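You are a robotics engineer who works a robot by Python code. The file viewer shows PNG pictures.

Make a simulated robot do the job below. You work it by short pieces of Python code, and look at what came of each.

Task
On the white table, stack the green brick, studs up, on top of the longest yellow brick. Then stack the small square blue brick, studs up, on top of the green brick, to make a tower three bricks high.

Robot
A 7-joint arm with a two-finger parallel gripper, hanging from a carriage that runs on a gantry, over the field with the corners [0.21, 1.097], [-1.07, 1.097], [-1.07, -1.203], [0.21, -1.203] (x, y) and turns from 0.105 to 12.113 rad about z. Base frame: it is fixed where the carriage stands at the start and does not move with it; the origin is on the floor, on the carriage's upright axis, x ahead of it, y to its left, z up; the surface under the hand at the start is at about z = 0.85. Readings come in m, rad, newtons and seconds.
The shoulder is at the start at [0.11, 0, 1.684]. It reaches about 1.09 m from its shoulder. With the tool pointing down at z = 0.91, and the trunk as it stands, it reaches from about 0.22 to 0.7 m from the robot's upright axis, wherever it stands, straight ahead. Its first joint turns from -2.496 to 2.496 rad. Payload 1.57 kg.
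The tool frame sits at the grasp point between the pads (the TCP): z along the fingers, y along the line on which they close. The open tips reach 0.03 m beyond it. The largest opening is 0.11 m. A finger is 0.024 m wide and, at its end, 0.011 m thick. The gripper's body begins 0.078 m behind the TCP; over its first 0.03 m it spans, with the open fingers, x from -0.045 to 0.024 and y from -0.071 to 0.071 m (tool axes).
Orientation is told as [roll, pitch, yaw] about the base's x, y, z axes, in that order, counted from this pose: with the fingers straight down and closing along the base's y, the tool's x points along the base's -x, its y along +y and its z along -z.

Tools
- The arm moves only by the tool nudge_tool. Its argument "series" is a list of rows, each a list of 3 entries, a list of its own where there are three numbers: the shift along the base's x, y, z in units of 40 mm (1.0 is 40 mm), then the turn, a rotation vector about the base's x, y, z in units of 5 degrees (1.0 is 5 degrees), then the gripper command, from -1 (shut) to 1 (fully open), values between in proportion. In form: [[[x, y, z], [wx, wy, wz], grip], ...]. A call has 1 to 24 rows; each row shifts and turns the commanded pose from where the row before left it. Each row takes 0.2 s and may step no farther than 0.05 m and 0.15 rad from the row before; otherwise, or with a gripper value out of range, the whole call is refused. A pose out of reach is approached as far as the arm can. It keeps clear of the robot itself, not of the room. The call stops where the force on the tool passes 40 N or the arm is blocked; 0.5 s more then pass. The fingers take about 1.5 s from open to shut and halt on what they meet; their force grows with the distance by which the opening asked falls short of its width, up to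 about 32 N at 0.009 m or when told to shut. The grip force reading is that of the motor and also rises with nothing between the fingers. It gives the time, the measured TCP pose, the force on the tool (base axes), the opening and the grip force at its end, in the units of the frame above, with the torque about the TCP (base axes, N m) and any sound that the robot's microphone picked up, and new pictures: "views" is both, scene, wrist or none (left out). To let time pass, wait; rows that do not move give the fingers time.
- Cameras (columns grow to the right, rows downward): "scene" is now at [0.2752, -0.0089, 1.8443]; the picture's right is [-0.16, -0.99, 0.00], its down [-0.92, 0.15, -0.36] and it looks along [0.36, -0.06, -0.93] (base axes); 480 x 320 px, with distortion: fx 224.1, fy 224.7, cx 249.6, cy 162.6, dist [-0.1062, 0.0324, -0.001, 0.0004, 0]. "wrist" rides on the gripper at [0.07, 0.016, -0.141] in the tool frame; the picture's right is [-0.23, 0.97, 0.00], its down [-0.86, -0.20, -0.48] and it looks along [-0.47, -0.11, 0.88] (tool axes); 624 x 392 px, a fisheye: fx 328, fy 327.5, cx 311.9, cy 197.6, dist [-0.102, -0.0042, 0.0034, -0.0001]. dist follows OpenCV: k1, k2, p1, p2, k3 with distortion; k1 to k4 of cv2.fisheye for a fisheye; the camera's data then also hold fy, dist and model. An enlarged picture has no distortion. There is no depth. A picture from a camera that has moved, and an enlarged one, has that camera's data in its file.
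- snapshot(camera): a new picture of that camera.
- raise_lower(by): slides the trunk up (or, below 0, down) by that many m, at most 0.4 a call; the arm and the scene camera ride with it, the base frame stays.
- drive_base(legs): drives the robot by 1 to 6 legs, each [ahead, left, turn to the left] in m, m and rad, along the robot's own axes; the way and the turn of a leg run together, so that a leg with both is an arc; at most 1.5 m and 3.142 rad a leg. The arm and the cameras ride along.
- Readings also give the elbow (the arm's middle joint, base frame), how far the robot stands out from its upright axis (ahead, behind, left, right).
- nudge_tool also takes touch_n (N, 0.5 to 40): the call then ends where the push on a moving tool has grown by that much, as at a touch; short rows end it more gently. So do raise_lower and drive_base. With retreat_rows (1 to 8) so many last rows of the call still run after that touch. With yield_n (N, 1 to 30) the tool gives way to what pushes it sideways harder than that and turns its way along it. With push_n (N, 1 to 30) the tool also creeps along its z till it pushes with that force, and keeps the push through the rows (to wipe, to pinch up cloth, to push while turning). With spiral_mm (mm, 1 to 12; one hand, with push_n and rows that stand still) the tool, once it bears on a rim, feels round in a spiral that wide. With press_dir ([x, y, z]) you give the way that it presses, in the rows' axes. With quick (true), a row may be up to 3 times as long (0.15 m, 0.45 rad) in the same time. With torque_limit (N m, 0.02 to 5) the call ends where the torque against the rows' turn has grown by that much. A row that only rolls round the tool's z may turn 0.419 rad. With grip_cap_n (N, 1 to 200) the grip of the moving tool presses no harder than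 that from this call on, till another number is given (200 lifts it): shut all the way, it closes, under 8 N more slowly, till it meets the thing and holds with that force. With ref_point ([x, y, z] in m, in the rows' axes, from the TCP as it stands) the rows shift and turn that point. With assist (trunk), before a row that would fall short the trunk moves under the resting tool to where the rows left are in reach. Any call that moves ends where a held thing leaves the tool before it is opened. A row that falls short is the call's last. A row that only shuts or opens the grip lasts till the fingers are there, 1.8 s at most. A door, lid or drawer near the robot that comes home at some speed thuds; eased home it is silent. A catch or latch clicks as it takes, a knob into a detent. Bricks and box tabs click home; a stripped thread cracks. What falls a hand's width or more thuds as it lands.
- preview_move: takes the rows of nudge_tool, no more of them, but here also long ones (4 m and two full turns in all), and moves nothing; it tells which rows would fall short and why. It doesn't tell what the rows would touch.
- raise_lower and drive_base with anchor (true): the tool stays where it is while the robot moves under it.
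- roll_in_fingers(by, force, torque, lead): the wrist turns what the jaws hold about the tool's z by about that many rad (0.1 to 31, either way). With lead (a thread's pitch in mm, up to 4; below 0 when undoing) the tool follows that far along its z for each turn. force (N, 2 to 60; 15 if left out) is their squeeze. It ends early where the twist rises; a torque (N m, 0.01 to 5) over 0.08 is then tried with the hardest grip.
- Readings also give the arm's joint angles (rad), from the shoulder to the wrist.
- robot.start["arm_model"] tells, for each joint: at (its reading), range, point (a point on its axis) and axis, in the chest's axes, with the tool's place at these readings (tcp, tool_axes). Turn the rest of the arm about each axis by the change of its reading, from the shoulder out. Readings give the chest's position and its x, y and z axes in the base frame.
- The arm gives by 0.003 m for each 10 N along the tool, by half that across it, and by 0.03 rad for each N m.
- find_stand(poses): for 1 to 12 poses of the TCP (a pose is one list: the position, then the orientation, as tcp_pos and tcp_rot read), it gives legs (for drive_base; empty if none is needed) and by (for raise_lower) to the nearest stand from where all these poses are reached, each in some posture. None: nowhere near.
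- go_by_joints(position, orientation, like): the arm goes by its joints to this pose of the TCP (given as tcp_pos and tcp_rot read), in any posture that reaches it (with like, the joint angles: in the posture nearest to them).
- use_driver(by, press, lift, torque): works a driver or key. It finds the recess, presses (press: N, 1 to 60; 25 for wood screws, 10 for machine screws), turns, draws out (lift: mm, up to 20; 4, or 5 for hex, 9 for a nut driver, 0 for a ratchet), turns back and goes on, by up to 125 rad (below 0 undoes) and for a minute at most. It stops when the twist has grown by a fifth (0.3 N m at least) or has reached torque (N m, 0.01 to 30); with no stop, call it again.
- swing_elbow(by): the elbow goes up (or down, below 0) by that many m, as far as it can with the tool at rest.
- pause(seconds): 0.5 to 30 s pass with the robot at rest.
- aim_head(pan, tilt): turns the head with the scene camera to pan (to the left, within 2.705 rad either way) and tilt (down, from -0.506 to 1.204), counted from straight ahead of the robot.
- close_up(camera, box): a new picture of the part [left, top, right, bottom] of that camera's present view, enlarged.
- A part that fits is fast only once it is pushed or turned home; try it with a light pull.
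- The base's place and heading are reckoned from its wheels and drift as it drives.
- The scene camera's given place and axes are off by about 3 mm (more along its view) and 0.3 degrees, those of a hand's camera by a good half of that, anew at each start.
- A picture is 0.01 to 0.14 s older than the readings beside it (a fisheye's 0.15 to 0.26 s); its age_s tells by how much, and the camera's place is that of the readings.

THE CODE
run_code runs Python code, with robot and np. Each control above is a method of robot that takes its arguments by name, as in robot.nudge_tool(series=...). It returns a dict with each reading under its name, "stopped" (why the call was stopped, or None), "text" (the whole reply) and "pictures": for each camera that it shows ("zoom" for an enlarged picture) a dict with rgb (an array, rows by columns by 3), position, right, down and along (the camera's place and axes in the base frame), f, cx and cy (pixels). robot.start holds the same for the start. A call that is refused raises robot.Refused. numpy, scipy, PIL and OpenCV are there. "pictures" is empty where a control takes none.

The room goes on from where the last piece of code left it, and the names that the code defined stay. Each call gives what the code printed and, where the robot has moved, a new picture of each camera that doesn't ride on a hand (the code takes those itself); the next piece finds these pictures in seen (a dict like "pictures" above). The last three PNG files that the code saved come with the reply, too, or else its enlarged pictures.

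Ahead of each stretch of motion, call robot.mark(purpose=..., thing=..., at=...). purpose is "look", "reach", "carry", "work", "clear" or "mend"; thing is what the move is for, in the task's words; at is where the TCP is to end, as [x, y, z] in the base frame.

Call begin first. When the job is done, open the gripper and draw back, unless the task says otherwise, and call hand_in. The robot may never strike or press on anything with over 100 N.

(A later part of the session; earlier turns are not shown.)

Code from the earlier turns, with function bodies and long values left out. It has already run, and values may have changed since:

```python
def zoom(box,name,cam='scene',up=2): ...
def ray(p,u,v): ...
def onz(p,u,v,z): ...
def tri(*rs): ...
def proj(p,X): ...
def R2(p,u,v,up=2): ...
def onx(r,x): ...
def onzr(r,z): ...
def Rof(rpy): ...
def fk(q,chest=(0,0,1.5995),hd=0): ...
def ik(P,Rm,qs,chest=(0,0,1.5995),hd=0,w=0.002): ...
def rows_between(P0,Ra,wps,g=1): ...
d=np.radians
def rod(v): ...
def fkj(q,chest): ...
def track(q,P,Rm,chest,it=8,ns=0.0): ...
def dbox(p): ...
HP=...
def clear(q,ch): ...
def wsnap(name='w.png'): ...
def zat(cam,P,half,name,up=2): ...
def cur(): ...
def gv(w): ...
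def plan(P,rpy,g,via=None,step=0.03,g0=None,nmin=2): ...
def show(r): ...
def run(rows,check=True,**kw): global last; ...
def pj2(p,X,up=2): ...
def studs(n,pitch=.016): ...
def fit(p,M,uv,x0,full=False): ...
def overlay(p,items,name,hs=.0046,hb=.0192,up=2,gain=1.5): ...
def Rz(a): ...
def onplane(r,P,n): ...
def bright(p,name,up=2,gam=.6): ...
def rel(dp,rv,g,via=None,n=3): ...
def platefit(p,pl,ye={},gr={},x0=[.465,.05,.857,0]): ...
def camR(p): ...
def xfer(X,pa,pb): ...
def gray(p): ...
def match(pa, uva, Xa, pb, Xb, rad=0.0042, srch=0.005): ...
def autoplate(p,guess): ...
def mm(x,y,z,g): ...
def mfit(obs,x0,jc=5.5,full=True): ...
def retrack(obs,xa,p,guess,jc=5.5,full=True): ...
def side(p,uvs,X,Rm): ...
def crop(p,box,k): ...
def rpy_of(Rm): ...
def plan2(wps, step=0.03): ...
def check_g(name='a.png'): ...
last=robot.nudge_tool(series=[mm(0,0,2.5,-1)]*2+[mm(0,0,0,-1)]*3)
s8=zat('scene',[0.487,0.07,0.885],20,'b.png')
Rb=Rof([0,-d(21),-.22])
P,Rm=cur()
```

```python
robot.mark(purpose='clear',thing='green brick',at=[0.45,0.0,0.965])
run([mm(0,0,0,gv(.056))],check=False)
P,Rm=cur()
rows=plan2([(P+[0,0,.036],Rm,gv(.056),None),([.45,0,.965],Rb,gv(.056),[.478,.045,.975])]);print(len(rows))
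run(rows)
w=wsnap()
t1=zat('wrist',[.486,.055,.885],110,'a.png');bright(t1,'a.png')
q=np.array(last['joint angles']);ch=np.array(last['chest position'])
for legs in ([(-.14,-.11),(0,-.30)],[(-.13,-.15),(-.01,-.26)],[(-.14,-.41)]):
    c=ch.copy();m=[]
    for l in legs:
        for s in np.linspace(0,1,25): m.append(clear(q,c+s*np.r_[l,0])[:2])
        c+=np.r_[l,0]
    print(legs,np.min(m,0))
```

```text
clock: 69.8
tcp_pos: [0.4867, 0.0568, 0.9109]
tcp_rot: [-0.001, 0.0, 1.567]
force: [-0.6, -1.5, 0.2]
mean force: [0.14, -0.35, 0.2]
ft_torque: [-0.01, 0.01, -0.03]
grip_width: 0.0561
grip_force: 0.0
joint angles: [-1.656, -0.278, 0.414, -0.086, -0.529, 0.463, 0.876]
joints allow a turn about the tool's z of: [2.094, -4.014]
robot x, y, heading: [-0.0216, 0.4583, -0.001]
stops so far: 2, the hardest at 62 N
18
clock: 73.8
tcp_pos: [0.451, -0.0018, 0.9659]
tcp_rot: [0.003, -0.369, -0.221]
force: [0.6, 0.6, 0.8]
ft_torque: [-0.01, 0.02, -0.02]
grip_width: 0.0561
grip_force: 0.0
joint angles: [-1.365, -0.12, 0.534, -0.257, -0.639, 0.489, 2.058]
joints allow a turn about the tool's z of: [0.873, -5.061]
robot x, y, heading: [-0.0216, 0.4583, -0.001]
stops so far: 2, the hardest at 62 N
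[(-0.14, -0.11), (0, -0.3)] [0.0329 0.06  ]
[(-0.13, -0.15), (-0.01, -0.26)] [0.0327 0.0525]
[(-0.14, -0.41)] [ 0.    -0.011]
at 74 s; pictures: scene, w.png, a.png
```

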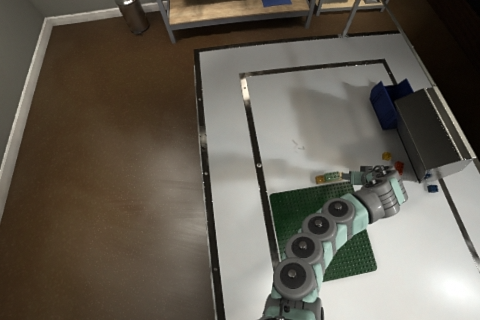

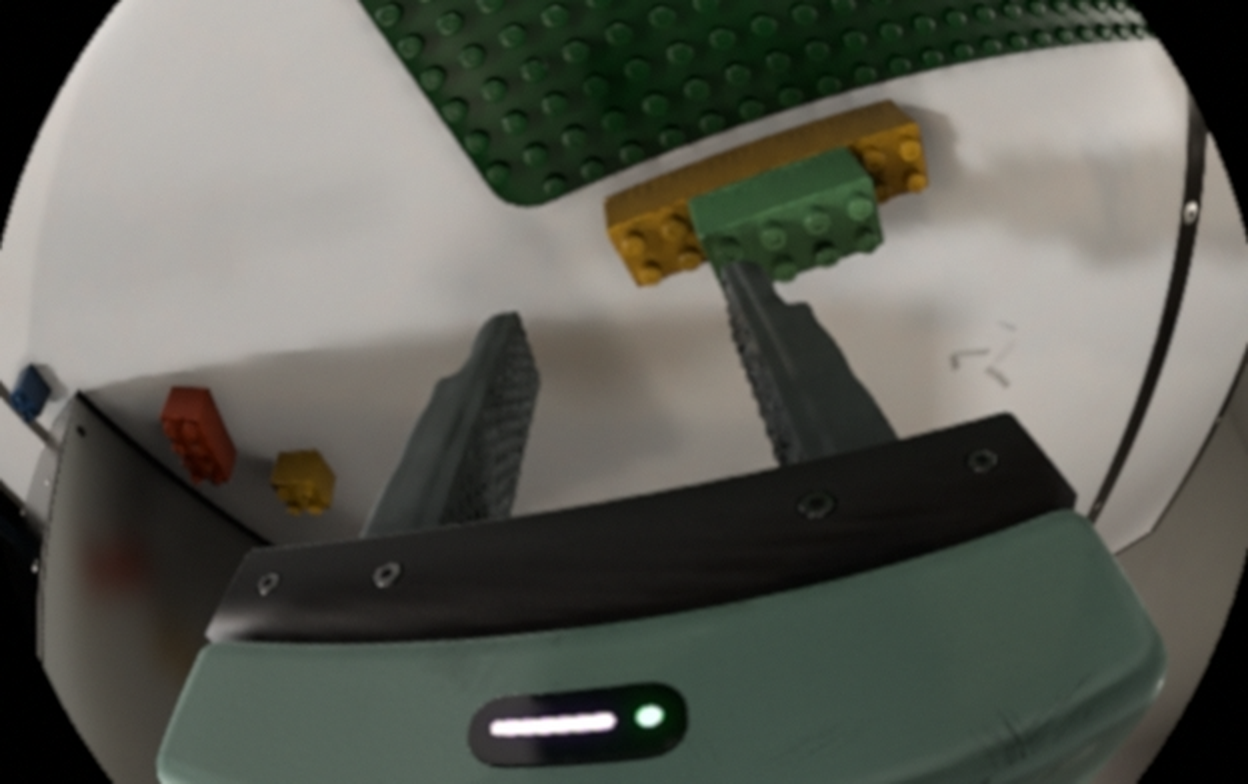

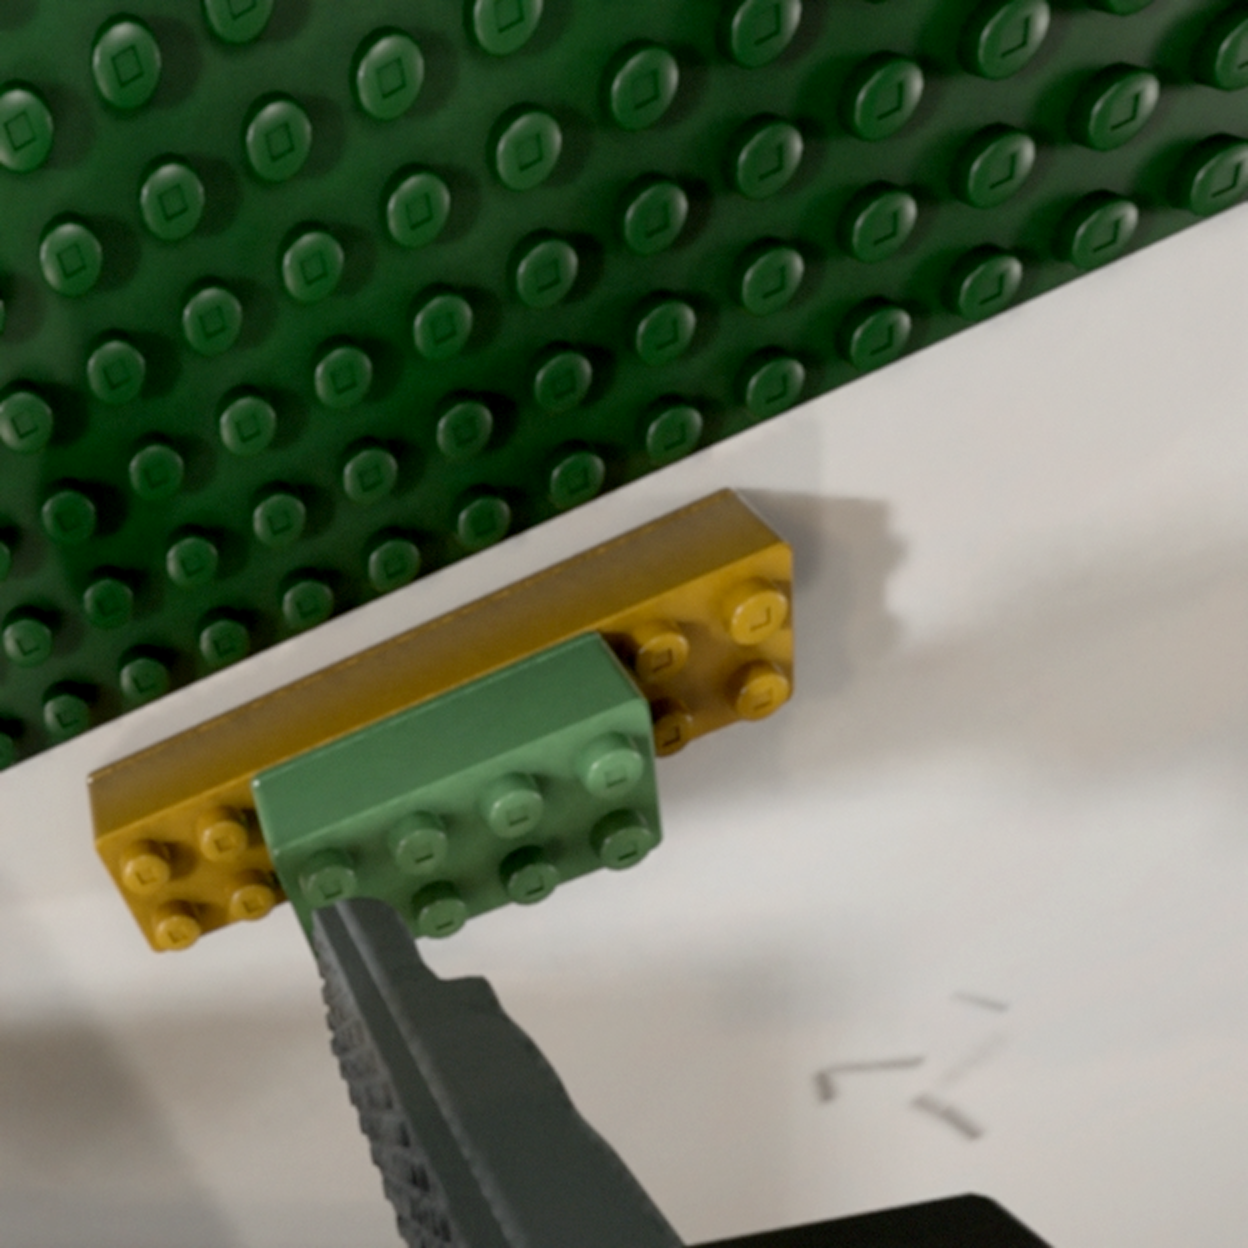

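```python
robot.mark(purpose='reach',thing='small square blue brick',at=[0.351,-0.412,0.892])
last=robot.drive_base(legs=[[-0.135,-0.15,0],[-0.01,-0.25,0]]);print(last['text'])
w=wsnap()
b1=zat('wrist',[.3585,-.413,.87],65,'a.png');bright(b1,'a.png',gam=.5)
```

```text
clock: 76.9
tcp_pos: [0.3052, -0.3996, 0.9651]
tcp_rot: [0.001, -0.369, -0.22]
force: [0.4, -0.2, 0.3]
ft_torque: [0.0, 0.01, 0.0]
grip_width: 0.0561
grip_force: 0.1
joint angles: [-1.365, -0.12, 0.534, -0.257, -0.639, 0.489, 2.056]
elbow: [0.1377, -0.1719, 1.2505]
trunk travel left (down, up): [-0.498, 0.097]
robot x, y, heading: [-0.1654, 0.0637, 0.004]
stands out: [0.499, 0.14, 0.1, 0.517]
chest position: [-0.1658, 0.0628, 1.5609]
chest axes: [[1.0, 0.003, 0.0], [-0.003, 1.0, 0.0], [0.0, 0.0, 1.0]]
head pan, tilt: [-0.159, 1.201]
stops so far: 2, the hardest at 62 N
at 77 s; pictures: scene, w.png, a.png
```

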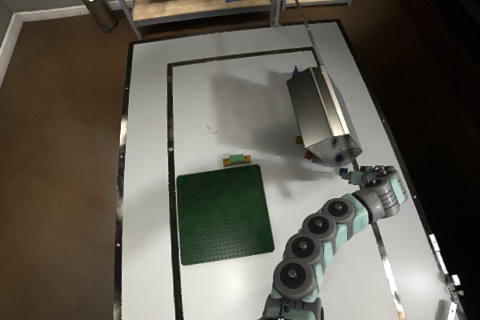

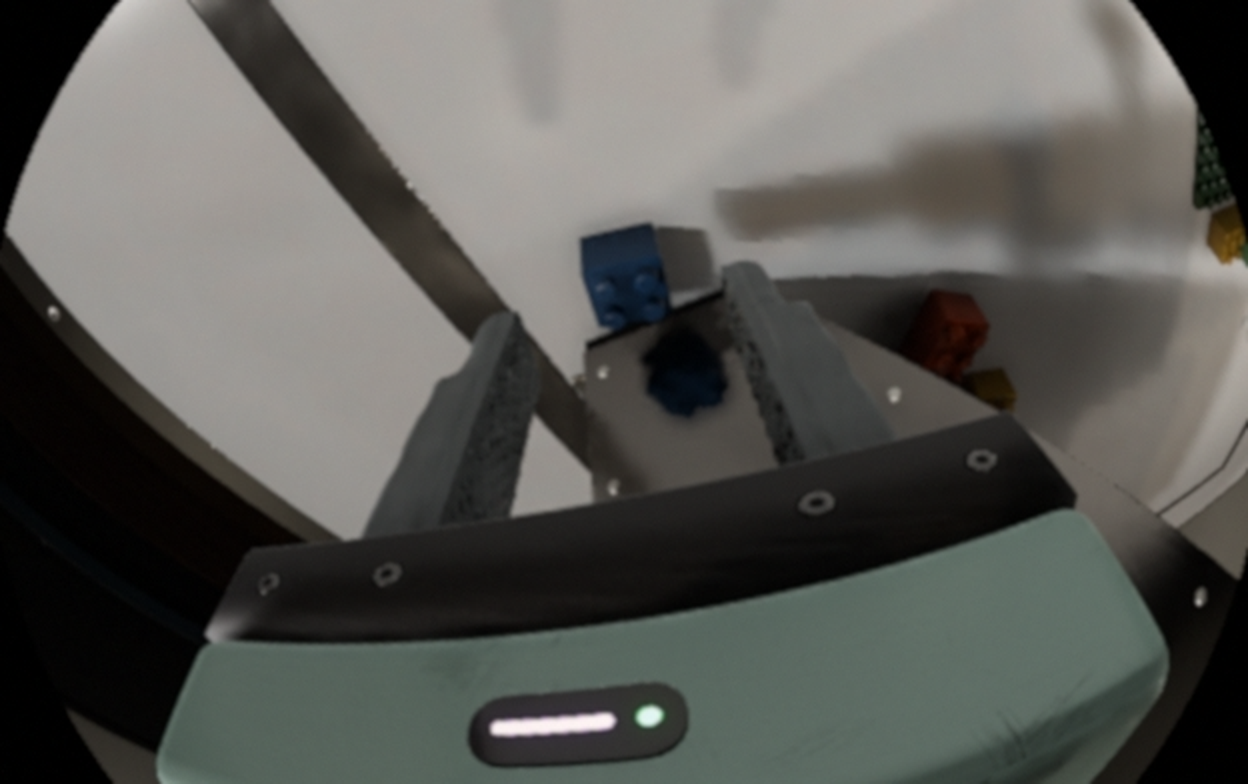

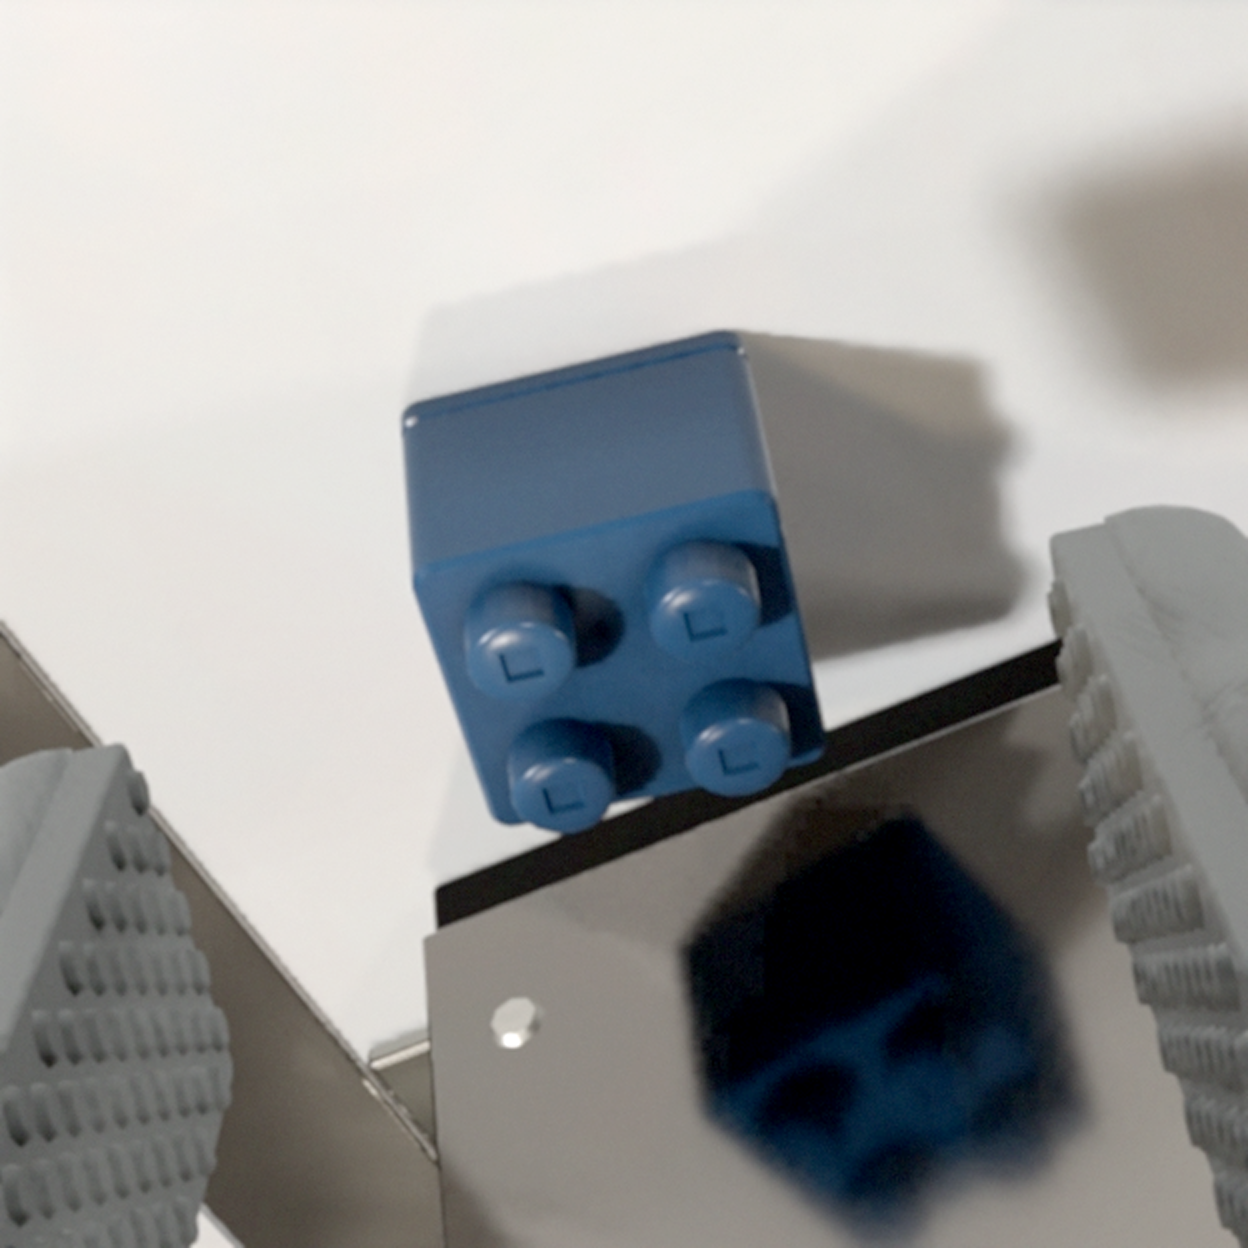

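```python
ob1=[(b1,{(0,5):(521,664),(0,6):(704,623),(1,5):(563,797),(1,6):(739,758)})]
XB,e=mfit(ob1,[.358,-.41,.88,-.2],full=False);print(XB,e)
Cb=np.mean([onzr(R2(b1,*uv),.8795) for uv in ob1[0][1].values()],0);print(Cb)
print('wall',onzr(R2(b1,436,888),.851),onzr(R2(b1,1058,640),.851),'front edge',onzr(R2(b1,430,399),.851),onzr(R2(b1,700,335),.851))
Rb=Rof([0,-d(21),XB[3]])
zt=.851+.009+.012*np.sin(d(21))+.03*np.cos(d(21))
Pb=np.r_[Cb[:2],zt]+Rz(XB[3])@[.002-(zt-.870)*np.tan(d(21)),-.0007,0];print(Pb)
print(np.array([Pb+Rb@h for h in HP])[:,0])
```

```text
[ 0.3569 -0.4124  0.8787 -0.2166] 0.35
[ 0.3563 -0.4122  0.8795]
wall [ 0.3922 -0.4484  0.851 ] [ 0.3922 -0.3793  0.851 ] front edge [ 0.3378 -0.4208  0.851 ] [ 0.3431 -0.3967  0.851 ]
[ 0.3497 -0.4115  0.8923]
[0.3634 0.3351 0.3853 0.357  0.3787 0.3682 0.3482 0.3377 0.3158 0.3053
 0.2853 0.2748 0.2217 0.3589]
at 77 s; pictures: none, as the robot has not moved
```

```python
robot.mark(purpose='reach',thing='small square blue brick',at=Pb.tolist())
r=run(plan2([(Pb,Rb,gv(.052),Pb-.045*Rb[:,2])],step=.02)+[mm(0,0,0,gv(.052))])
b2=zat('wrist',[.3565,-.412,.87],80,'a.png');bright(b2,'a.png',gam=.5)
(a,e),n=retrack(ob1,XB,b2,XB,full=False);print(a,e,n)
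P,Rm=cur();print(P+Rm@[.012,0,.03])
```

```text
clock: 79.0
tcp_pos: [0.3509, -0.4122, 0.8936]
tcp_rot: [0.001, -0.363, -0.223]
force: [0.2, 0.0, 0.3]
ft_torque: [0.0, -0.02, 0.05]
grip_width: 0.052
grip_force: 0.1
joint angles: [-1.477, -0.281, 0.384, -0.04, -0.253, 0.309, 2.393]
joints allow a turn about the tool's z of: [0.698, -5.411]
robot x, y, heading: [-0.1658, 0.0609, 0.004]
stops so far: 2, the hardest at 62 N
[ 0.3568 -0.4135  0.8773 -0.2296] 0.0 2
[ 0.3504 -0.412   0.8613]
at 79 s; pictures: scene, a.png
```

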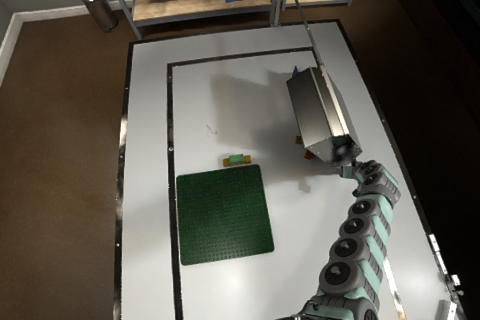

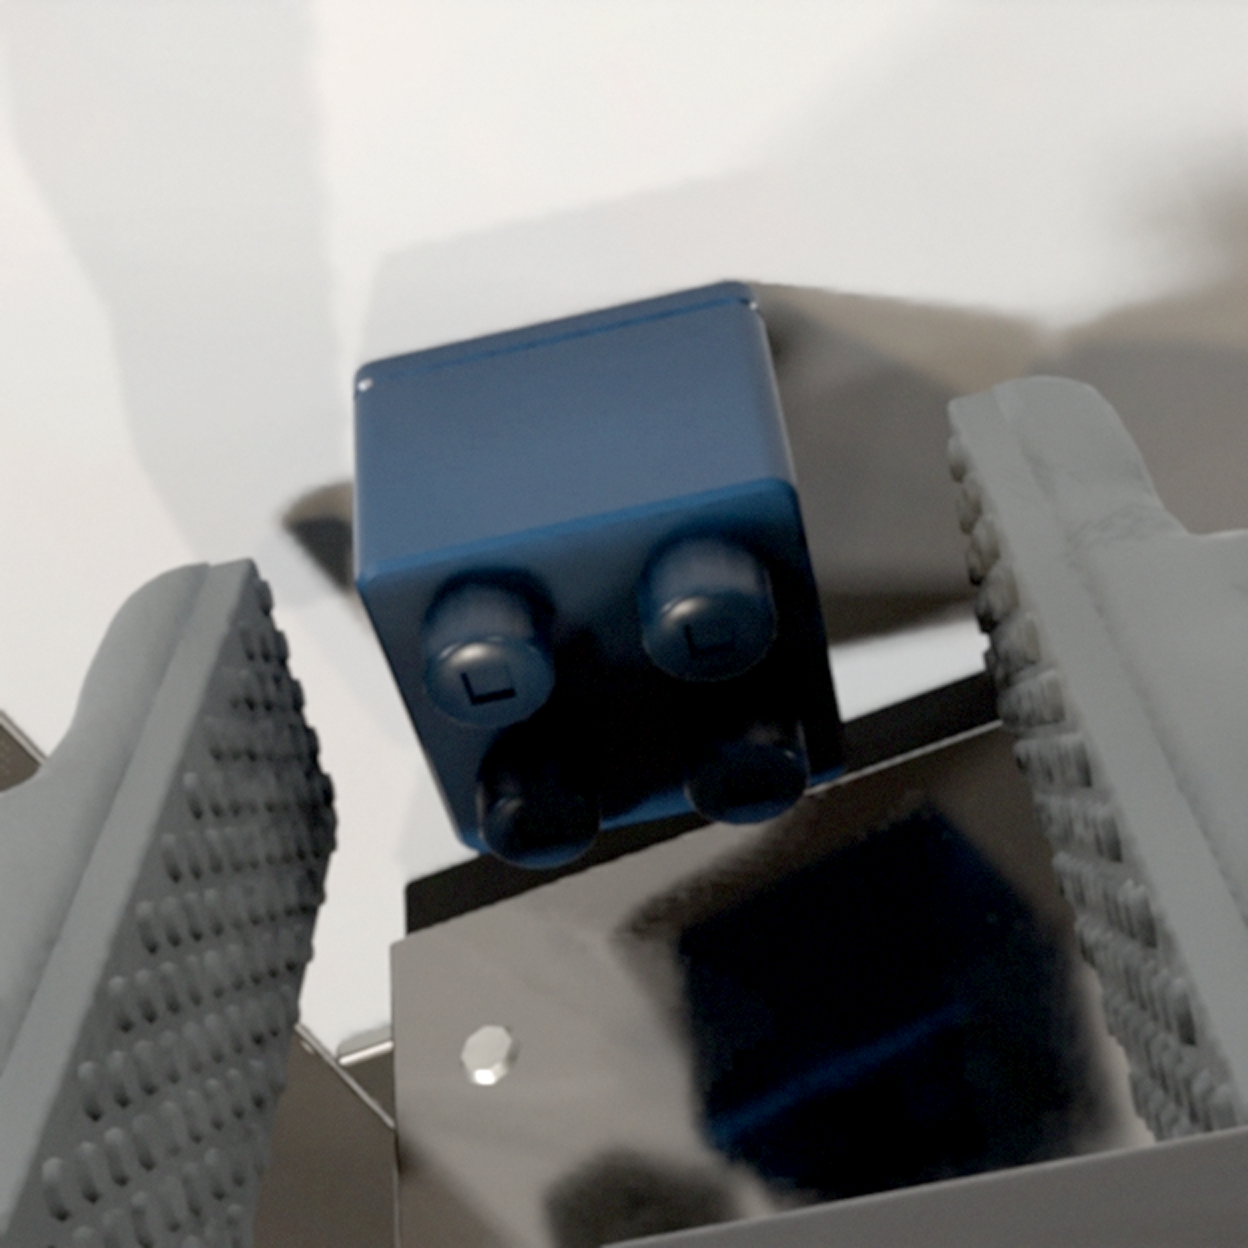

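```python
r=run([mm(-.5,-1.3,-1.2,-1),mm(0,0,0,-1)],check=False,grip_cap_n=26)
b3=zat('wrist',[.3565,-.412,.87],80,'b.png');bright(b3,'b.png',gam=.4)
if .028<r['grip_width']<.034:
    robot.mark(purpose='carry',thing='small square blue brick',at=[0.479,0.056,0.941])
    P,Rm=cur()
    run(plan2([([.310,-.405,.975],Rof([0,-d(21),0]),-1,P-.04*Rm[:,2])],step=.025))
    q=np.array(last['joint angles']);ch=np.array(last['chest position'])
    for legs in ([(.005,.26),(.135,.20)],[(.005,.22),(.135,.24)]):
        c=ch.copy();m=[]
        for l in legs:
            for s in np.linspace(0,1,25): m.append(clear(q,c+s*np.r_[l,0])[:2])
            c+=np.r_[l,0]
        print(legs,np.min(m,0))
w=wsnap()
```

```text
clock: 80.2
tcp_pos: [0.3485, -0.4134, 0.8911]
tcp_rot: [0.003, -0.363, -0.223]
force: [0.3, 0.6, 0.0]
ft_torque: [0.01, 0.01, -0.01]
grip_width: 0.0313
grip_force: 24.3
joint angles: [-1.489, -0.284, 0.375, -0.038, -0.234, 0.307, 2.388]
joints allow a turn about the tool's z of: [0.698, -5.411]
robot x, y, heading: [-0.1658, 0.0609, 0.004]
stops so far: 2, the hardest at 62 N
clock: 82.3
tcp_pos: [0.3108, -0.4045, 0.9749]
tcp_rot: [0.001, -0.365, 0.006]
force: [1.0, 0.4, -0.1]
ft_torque: [-0.03, -0.02, 0.03]
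grip_width: 0.0313
grip_force: 24.2
joint angles: [-0.997, -0.328, 0.623, 0.04, -0.286, 0.335, 2.251]
joints allow a turn about the tool's z of: [1.047, -5.236]
robot x, y, heading: [-0.1658, 0.0609, 0.004]
stops so far: 2, the hardest at 62 N
[(0.005, 0.26), (0.135, 0.2)] [0.0838 0.1105]
[(0.005, 0.22), (0.135, 0.24)] [0.0719 0.0967]
at 82 s; pictures: scene, b.png, w.png
```

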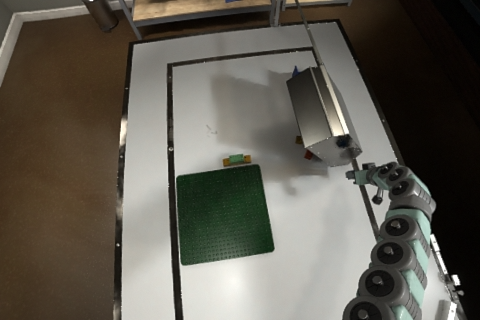

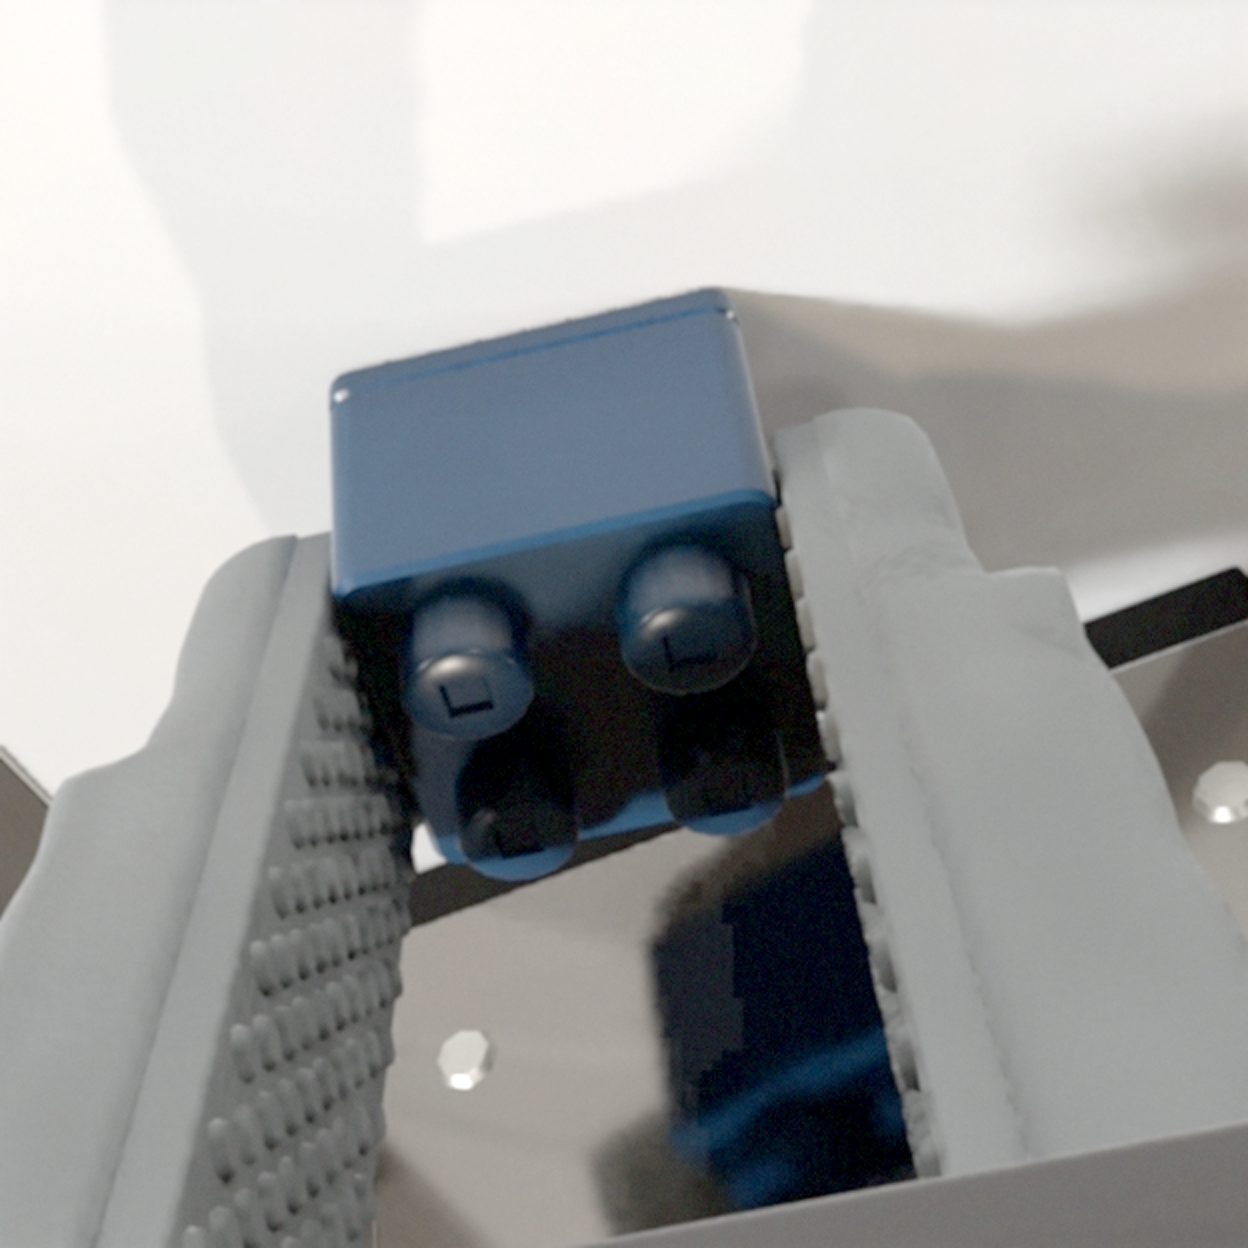

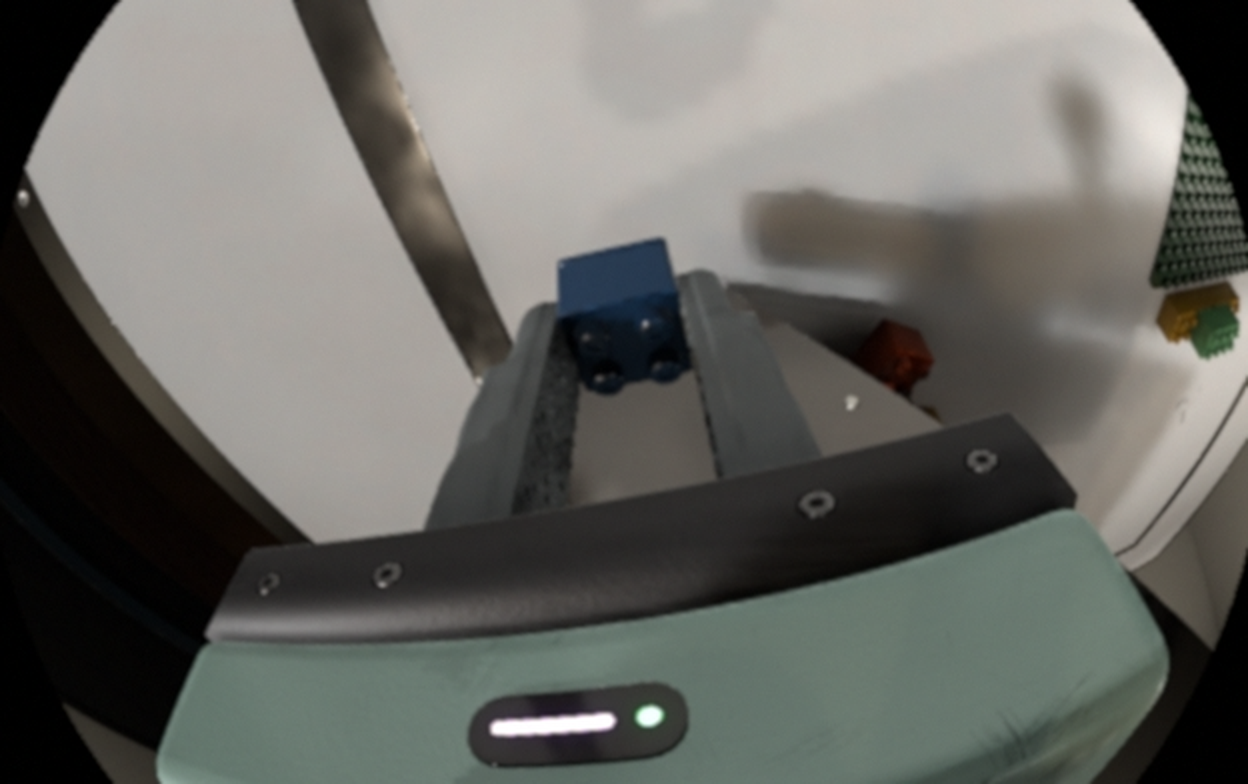

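```python
legs=[(.025,.22),(.135,.24)];c=ch.copy();m=[]
for l in legs:
    for s in np.linspace(0,1,25): m.append(clear(q,c+s*np.r_[l,0])[:2])
    c+=np.r_[l,0]
print(np.min(m,0))
if np.min(m)>.035:
    last=robot.drive_base(legs=[[a,b,0] for a,b in legs]);show(last)
    last=robot.pause(seconds=.5);show(last)
b4=zat('wrist',[.482,.056,.915],115,'a.png');bright(b4,'a.png',gam=.5)
P,Rm=cur()
b5=zat('wrist',P+[.006,0,-.022],55,'b.png');bright(b5,'b.png',gam=.45)
```

```text
[0.0551 0.0798]
clock: 85.7
tcp_pos: [0.4689, 0.0555, 0.9747]
tcp_rot: [0.001, -0.37, 0.002]
force: [0.5, 0.6, 0.5]
ft_torque: [0.0, -0.01, 0.01]
grip_width: 0.0313
grip_force: 23.9
joint angles: [-0.997, -0.328, 0.621, 0.04, -0.286, 0.335, 2.251]
robot x, y, heading: [-0.0104, 0.5223, 0.005]
stops so far: 2, the hardest at 62 N
clock: 86.2
tcp_pos: [0.4691, 0.056, 0.9747]
tcp_rot: [0.001, -0.37, 0.002]
force: [0.1, -1.1, 0.0]
mean force: [0.02, -0.14, -0.09]
ft_torque: [-0.02, 0.04, -0.01]
grip_width: 0.0313
grip_force: 23.6
joint angles: [-0.997, -0.328, 0.623, 0.04, -0.286, 0.335, 2.251]
robot x, y, heading: [-0.0101, 0.5228, 0.005]
stops so far: 2, the hardest at 62 N
at 86 s; pictures: scene, a.png, b.png
```

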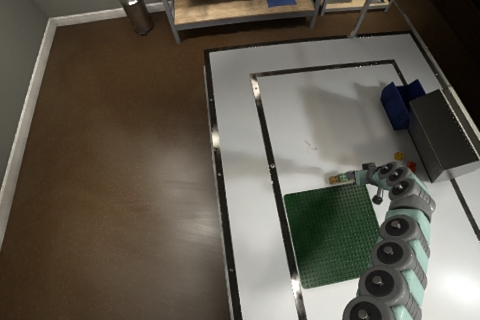

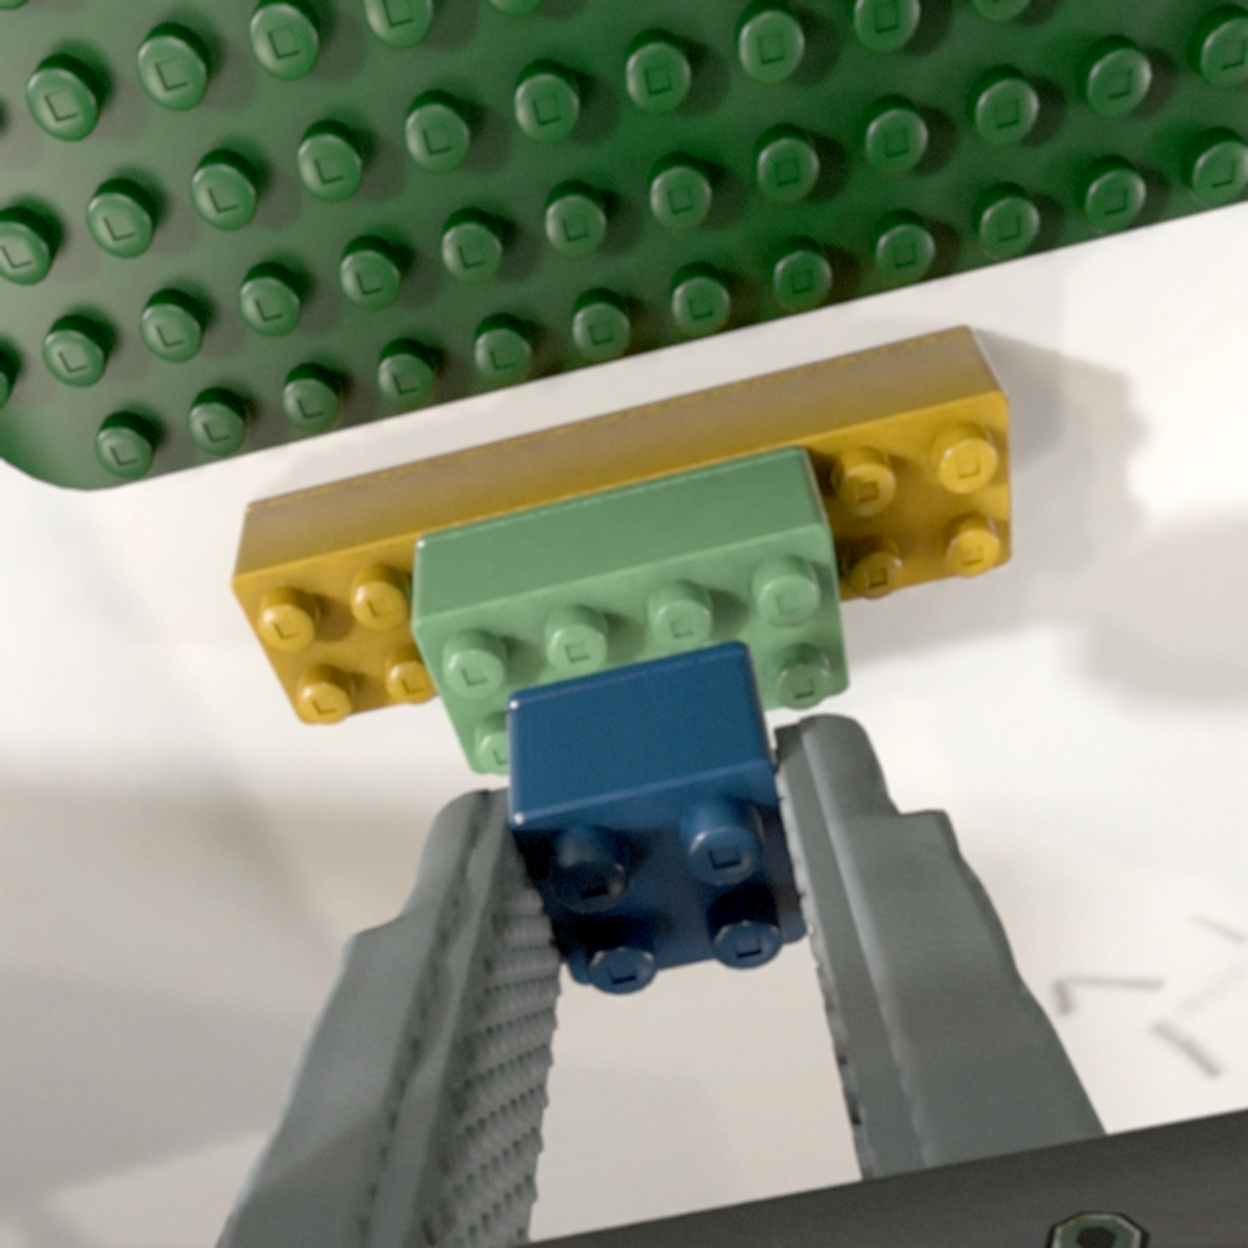

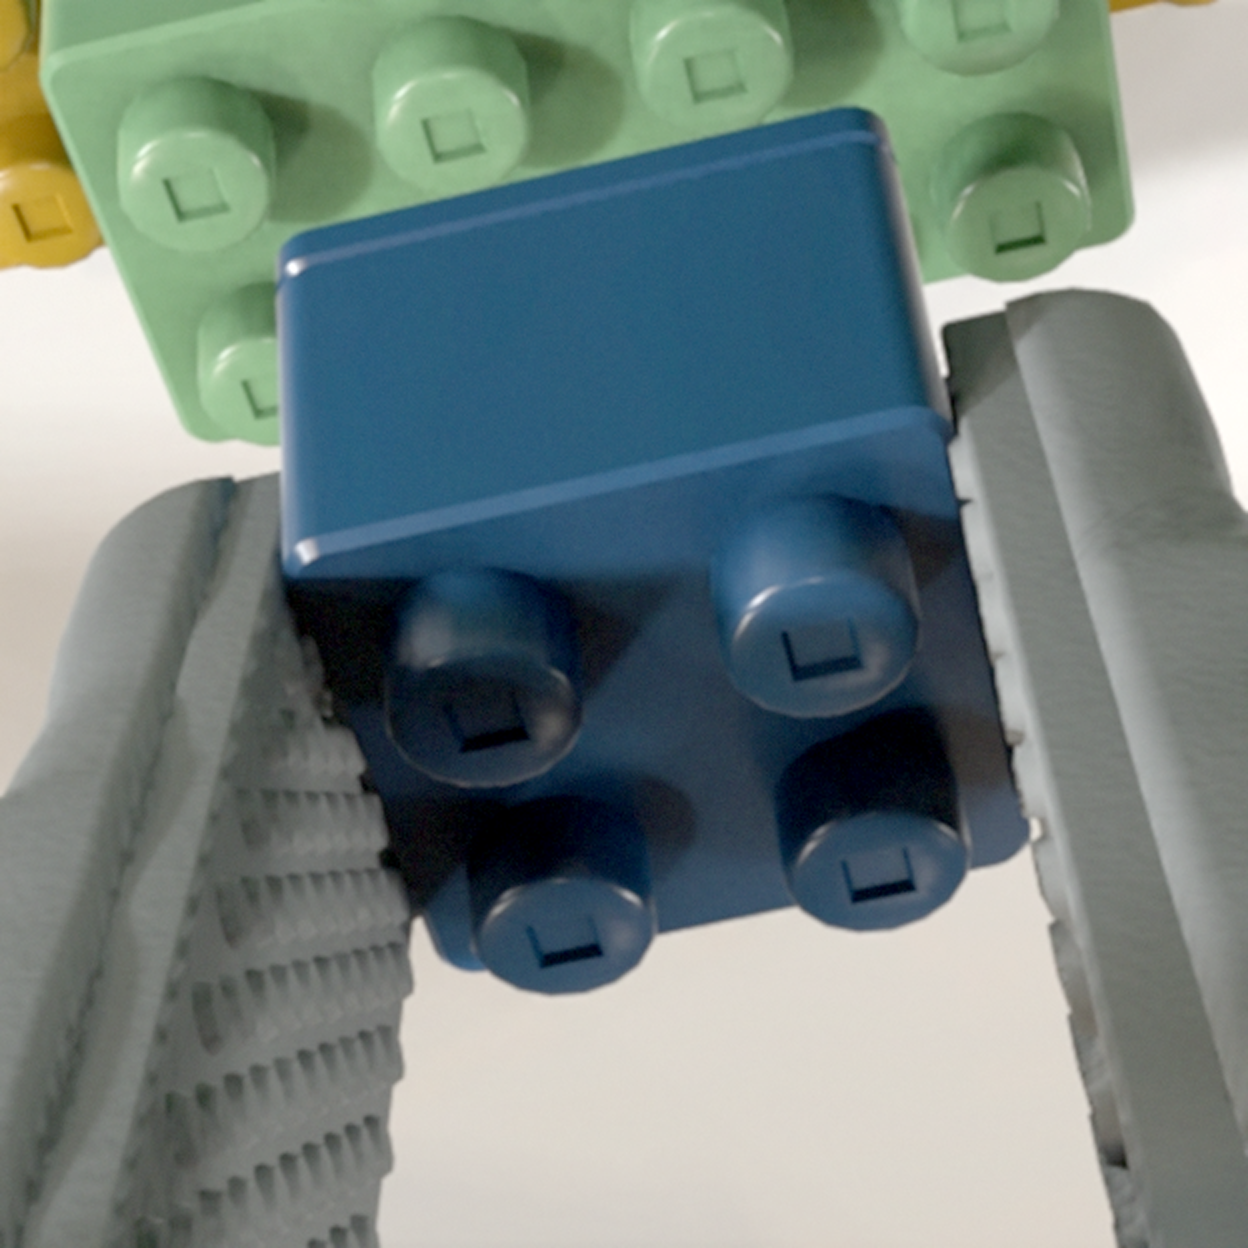

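```python
oyb=[(b4,{(0,2):(286,627),(0,3):(379,604),(1,2):(324,704),(1,3):(413,683),(0,8):(865,490),(0,9):(968,465),(1,8):(876,576),(1,9):(973,553)})]
ogb=[(b4,{(0,4):(474,673),(0,5):(578,649),(0,6):(682,625),(0,7):(790,600),(1,7):(805,686)})]
obb=[(b5,{(0,5):(485,722),(0,6):(822,649),(1,5):(564,941),(1,6):(879,875)})]
for o in (oyb,ogb,obb): print(mfit(o,[.485,.055,.9,0]),mfit(o,[.485,.055,.9,0],full=False))
XYb,XGb,XBb=[mfit(o,[.485,.055,.9,0],full=False)[0] for o in(oyb,ogb,obb)]
print((XGb-XYb)*1000,(XBb-XGb)*1000)
side(b5,[(570,169),(570,485)],XBb[:3],Rz(XBb[3]))
X3=mfit([(b3,{(0,5):(466,696),(0,6):(689,648),(1,5):(517,840),(1,6):(727,797)})],[.357,-.41,.88,-.2],full=False);print(X3,xfer(X3[0][:3],b3,b5))
overlay(b5,[(XBb[:3],Rz(XBb[3]),2)],'b.png',hs=.0047,hb=.024,gain=2.5)
```

```text
(array([ 0.4851,  0.0566,  0.8793,  0.0044,  0.0091, -0.0086]), 0.46) (array([ 0.4852,  0.0567,  0.8792, -0.0012]), 0.55)
(array([0.4844, 0.057 , 0.9044, 0.0085, 0.0136, 0.0071]), 0.29) (array([0.4844, 0.057 , 0.9044, 0.0007]), 0.39)
(array([ 0.4751,  0.0581,  0.9637,  0.002 , -0.0026,  0.0009]), 0.05) (array([0.4752, 0.0581, 0.9637, 0.0029]), 0.2)
[-0.8005  0.3231 25.2266  1.9333] [-9.2601  1.1016 59.2428  2.2097]
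   (570, 169) [-15.9  -0.  -29.1]
   (570, 485) [-15.9  -1.6  -5.8]
(array([ 0.3566, -0.4146,  0.8784, -0.2216]), 0.66) [0.4753 0.058  0.9634]
at 86 s; pictures: b.png
```

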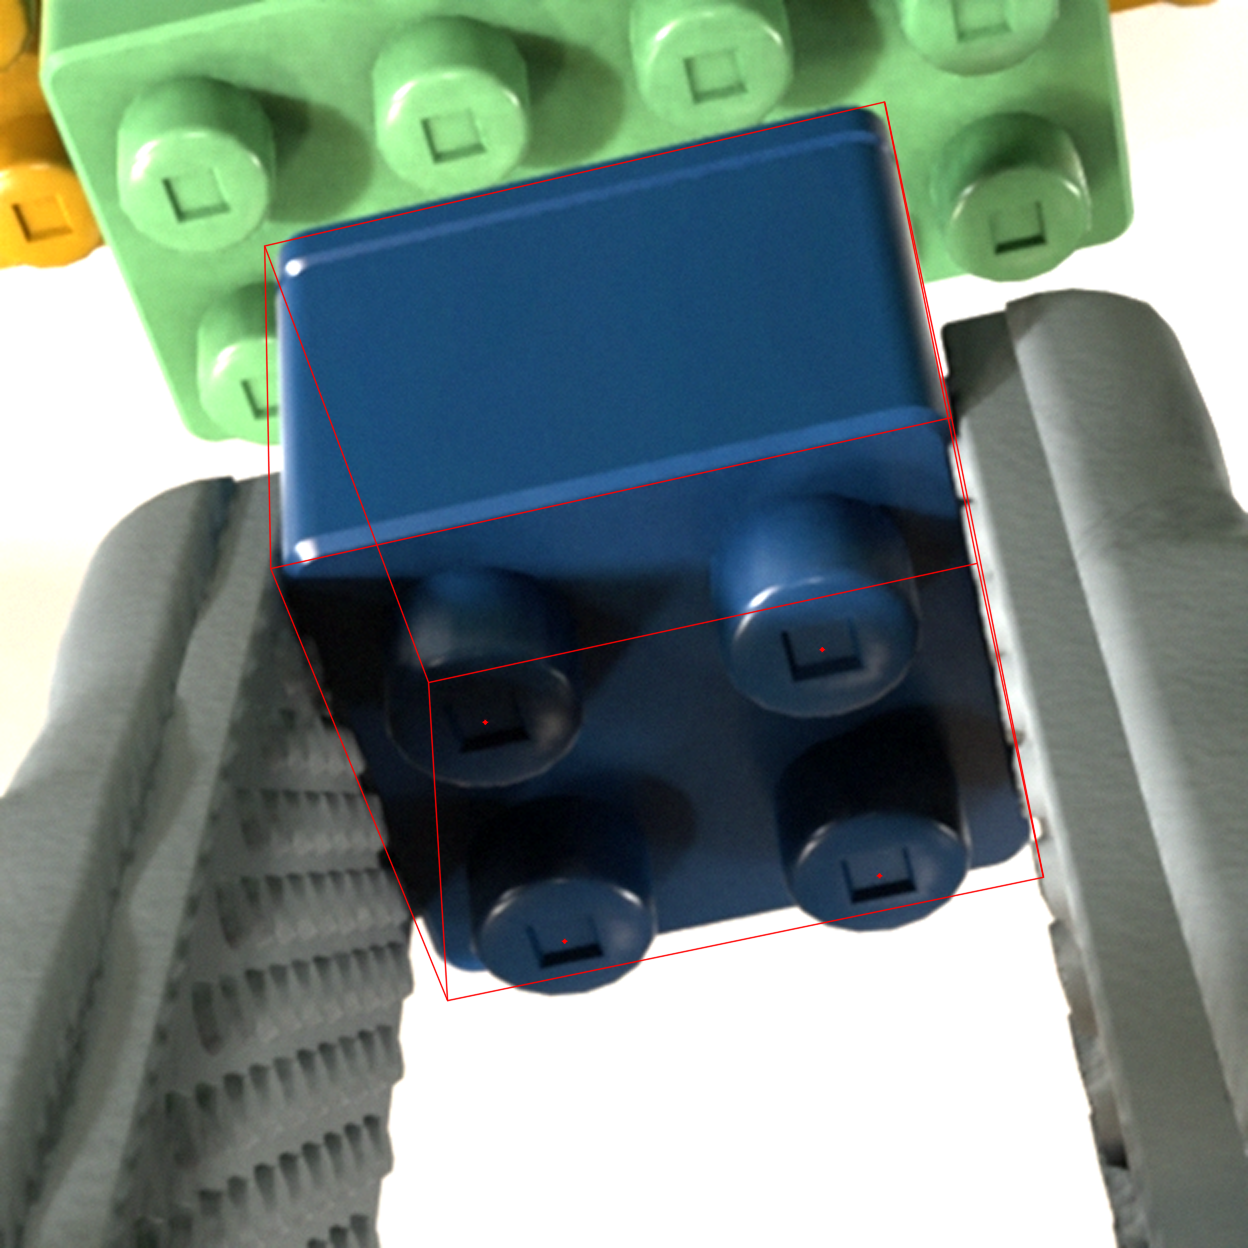

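```python
robot.mark(purpose='carry',thing='small square blue brick',at=[0.479,0.0547,0.939])
run(rel([.0098,-.0013,-.028],[0,0,-.002],-1,via=[.008,-.001,-.01],n=4)+[mm(0,0,0,-1)]*2)
def check_b(name='a.png'):
    p=zat('wrist',[.480,.056,.905],100,name);bright(p,name,gam=.5)
    (y,e0),n0=retrack(oyb,XYb,p,XYb,full=False);(a,e),n=retrack(ogb,XGb,p,XGb,full=False);h=xfer(XBb[:3],b5,p)
    print('Y',y,e0,n0,'G',a,e,n,'held',h,'held-Y',(h-y[:3])*1000,'held-G',(h-a[:3])*1000)
    try:
        (b,e2),n2=retrack(obb,XBb,p,h,full=False);print('B',b,e2,n2,'slip',(b[:3]-h)*1000)
    except Exception as ex: print(ex)
    return p
b6=check_b()
```

```text
clock: 88.3
tcp_pos: [0.4774, 0.0528, 0.9463]
tcp_rot: [0.001, -0.37, 0.002]
force: [-0.6, -0.4, 0.2]
mean force: [-0.09, -0.01, -0.1]
ft_torque: [-0.01, -0.02, 0.03]
grip_width: 0.0313
grip_force: 23.9
joint angles: [-1.127, -0.304, 0.548, 0.009, -0.297, 0.34, 2.197]
joints allow a turn about the tool's z of: [0.873, -5.236]
robot x, y, heading: [-0.0086, 0.5212, 0.005]
stops so far: 2, the hardest at 62 N
Y [ 0.4854  0.0568  0.8796 -0.0005] 0.84 8 G [0.4839 0.0571 0.9054 0.    ] 0.0 2 held [0.4846 0.0555 0.9358] held-Y [-0.7935 -1.2957 56.1881] held-G [ 0.7216 -1.6186 30.3988]
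B [0.4847 0.0554 0.9356 0.0013] 0.27 4 slip [ 0.1745 -0.0225 -0.2005]
at 88 s; pictures: scene, a.png
```

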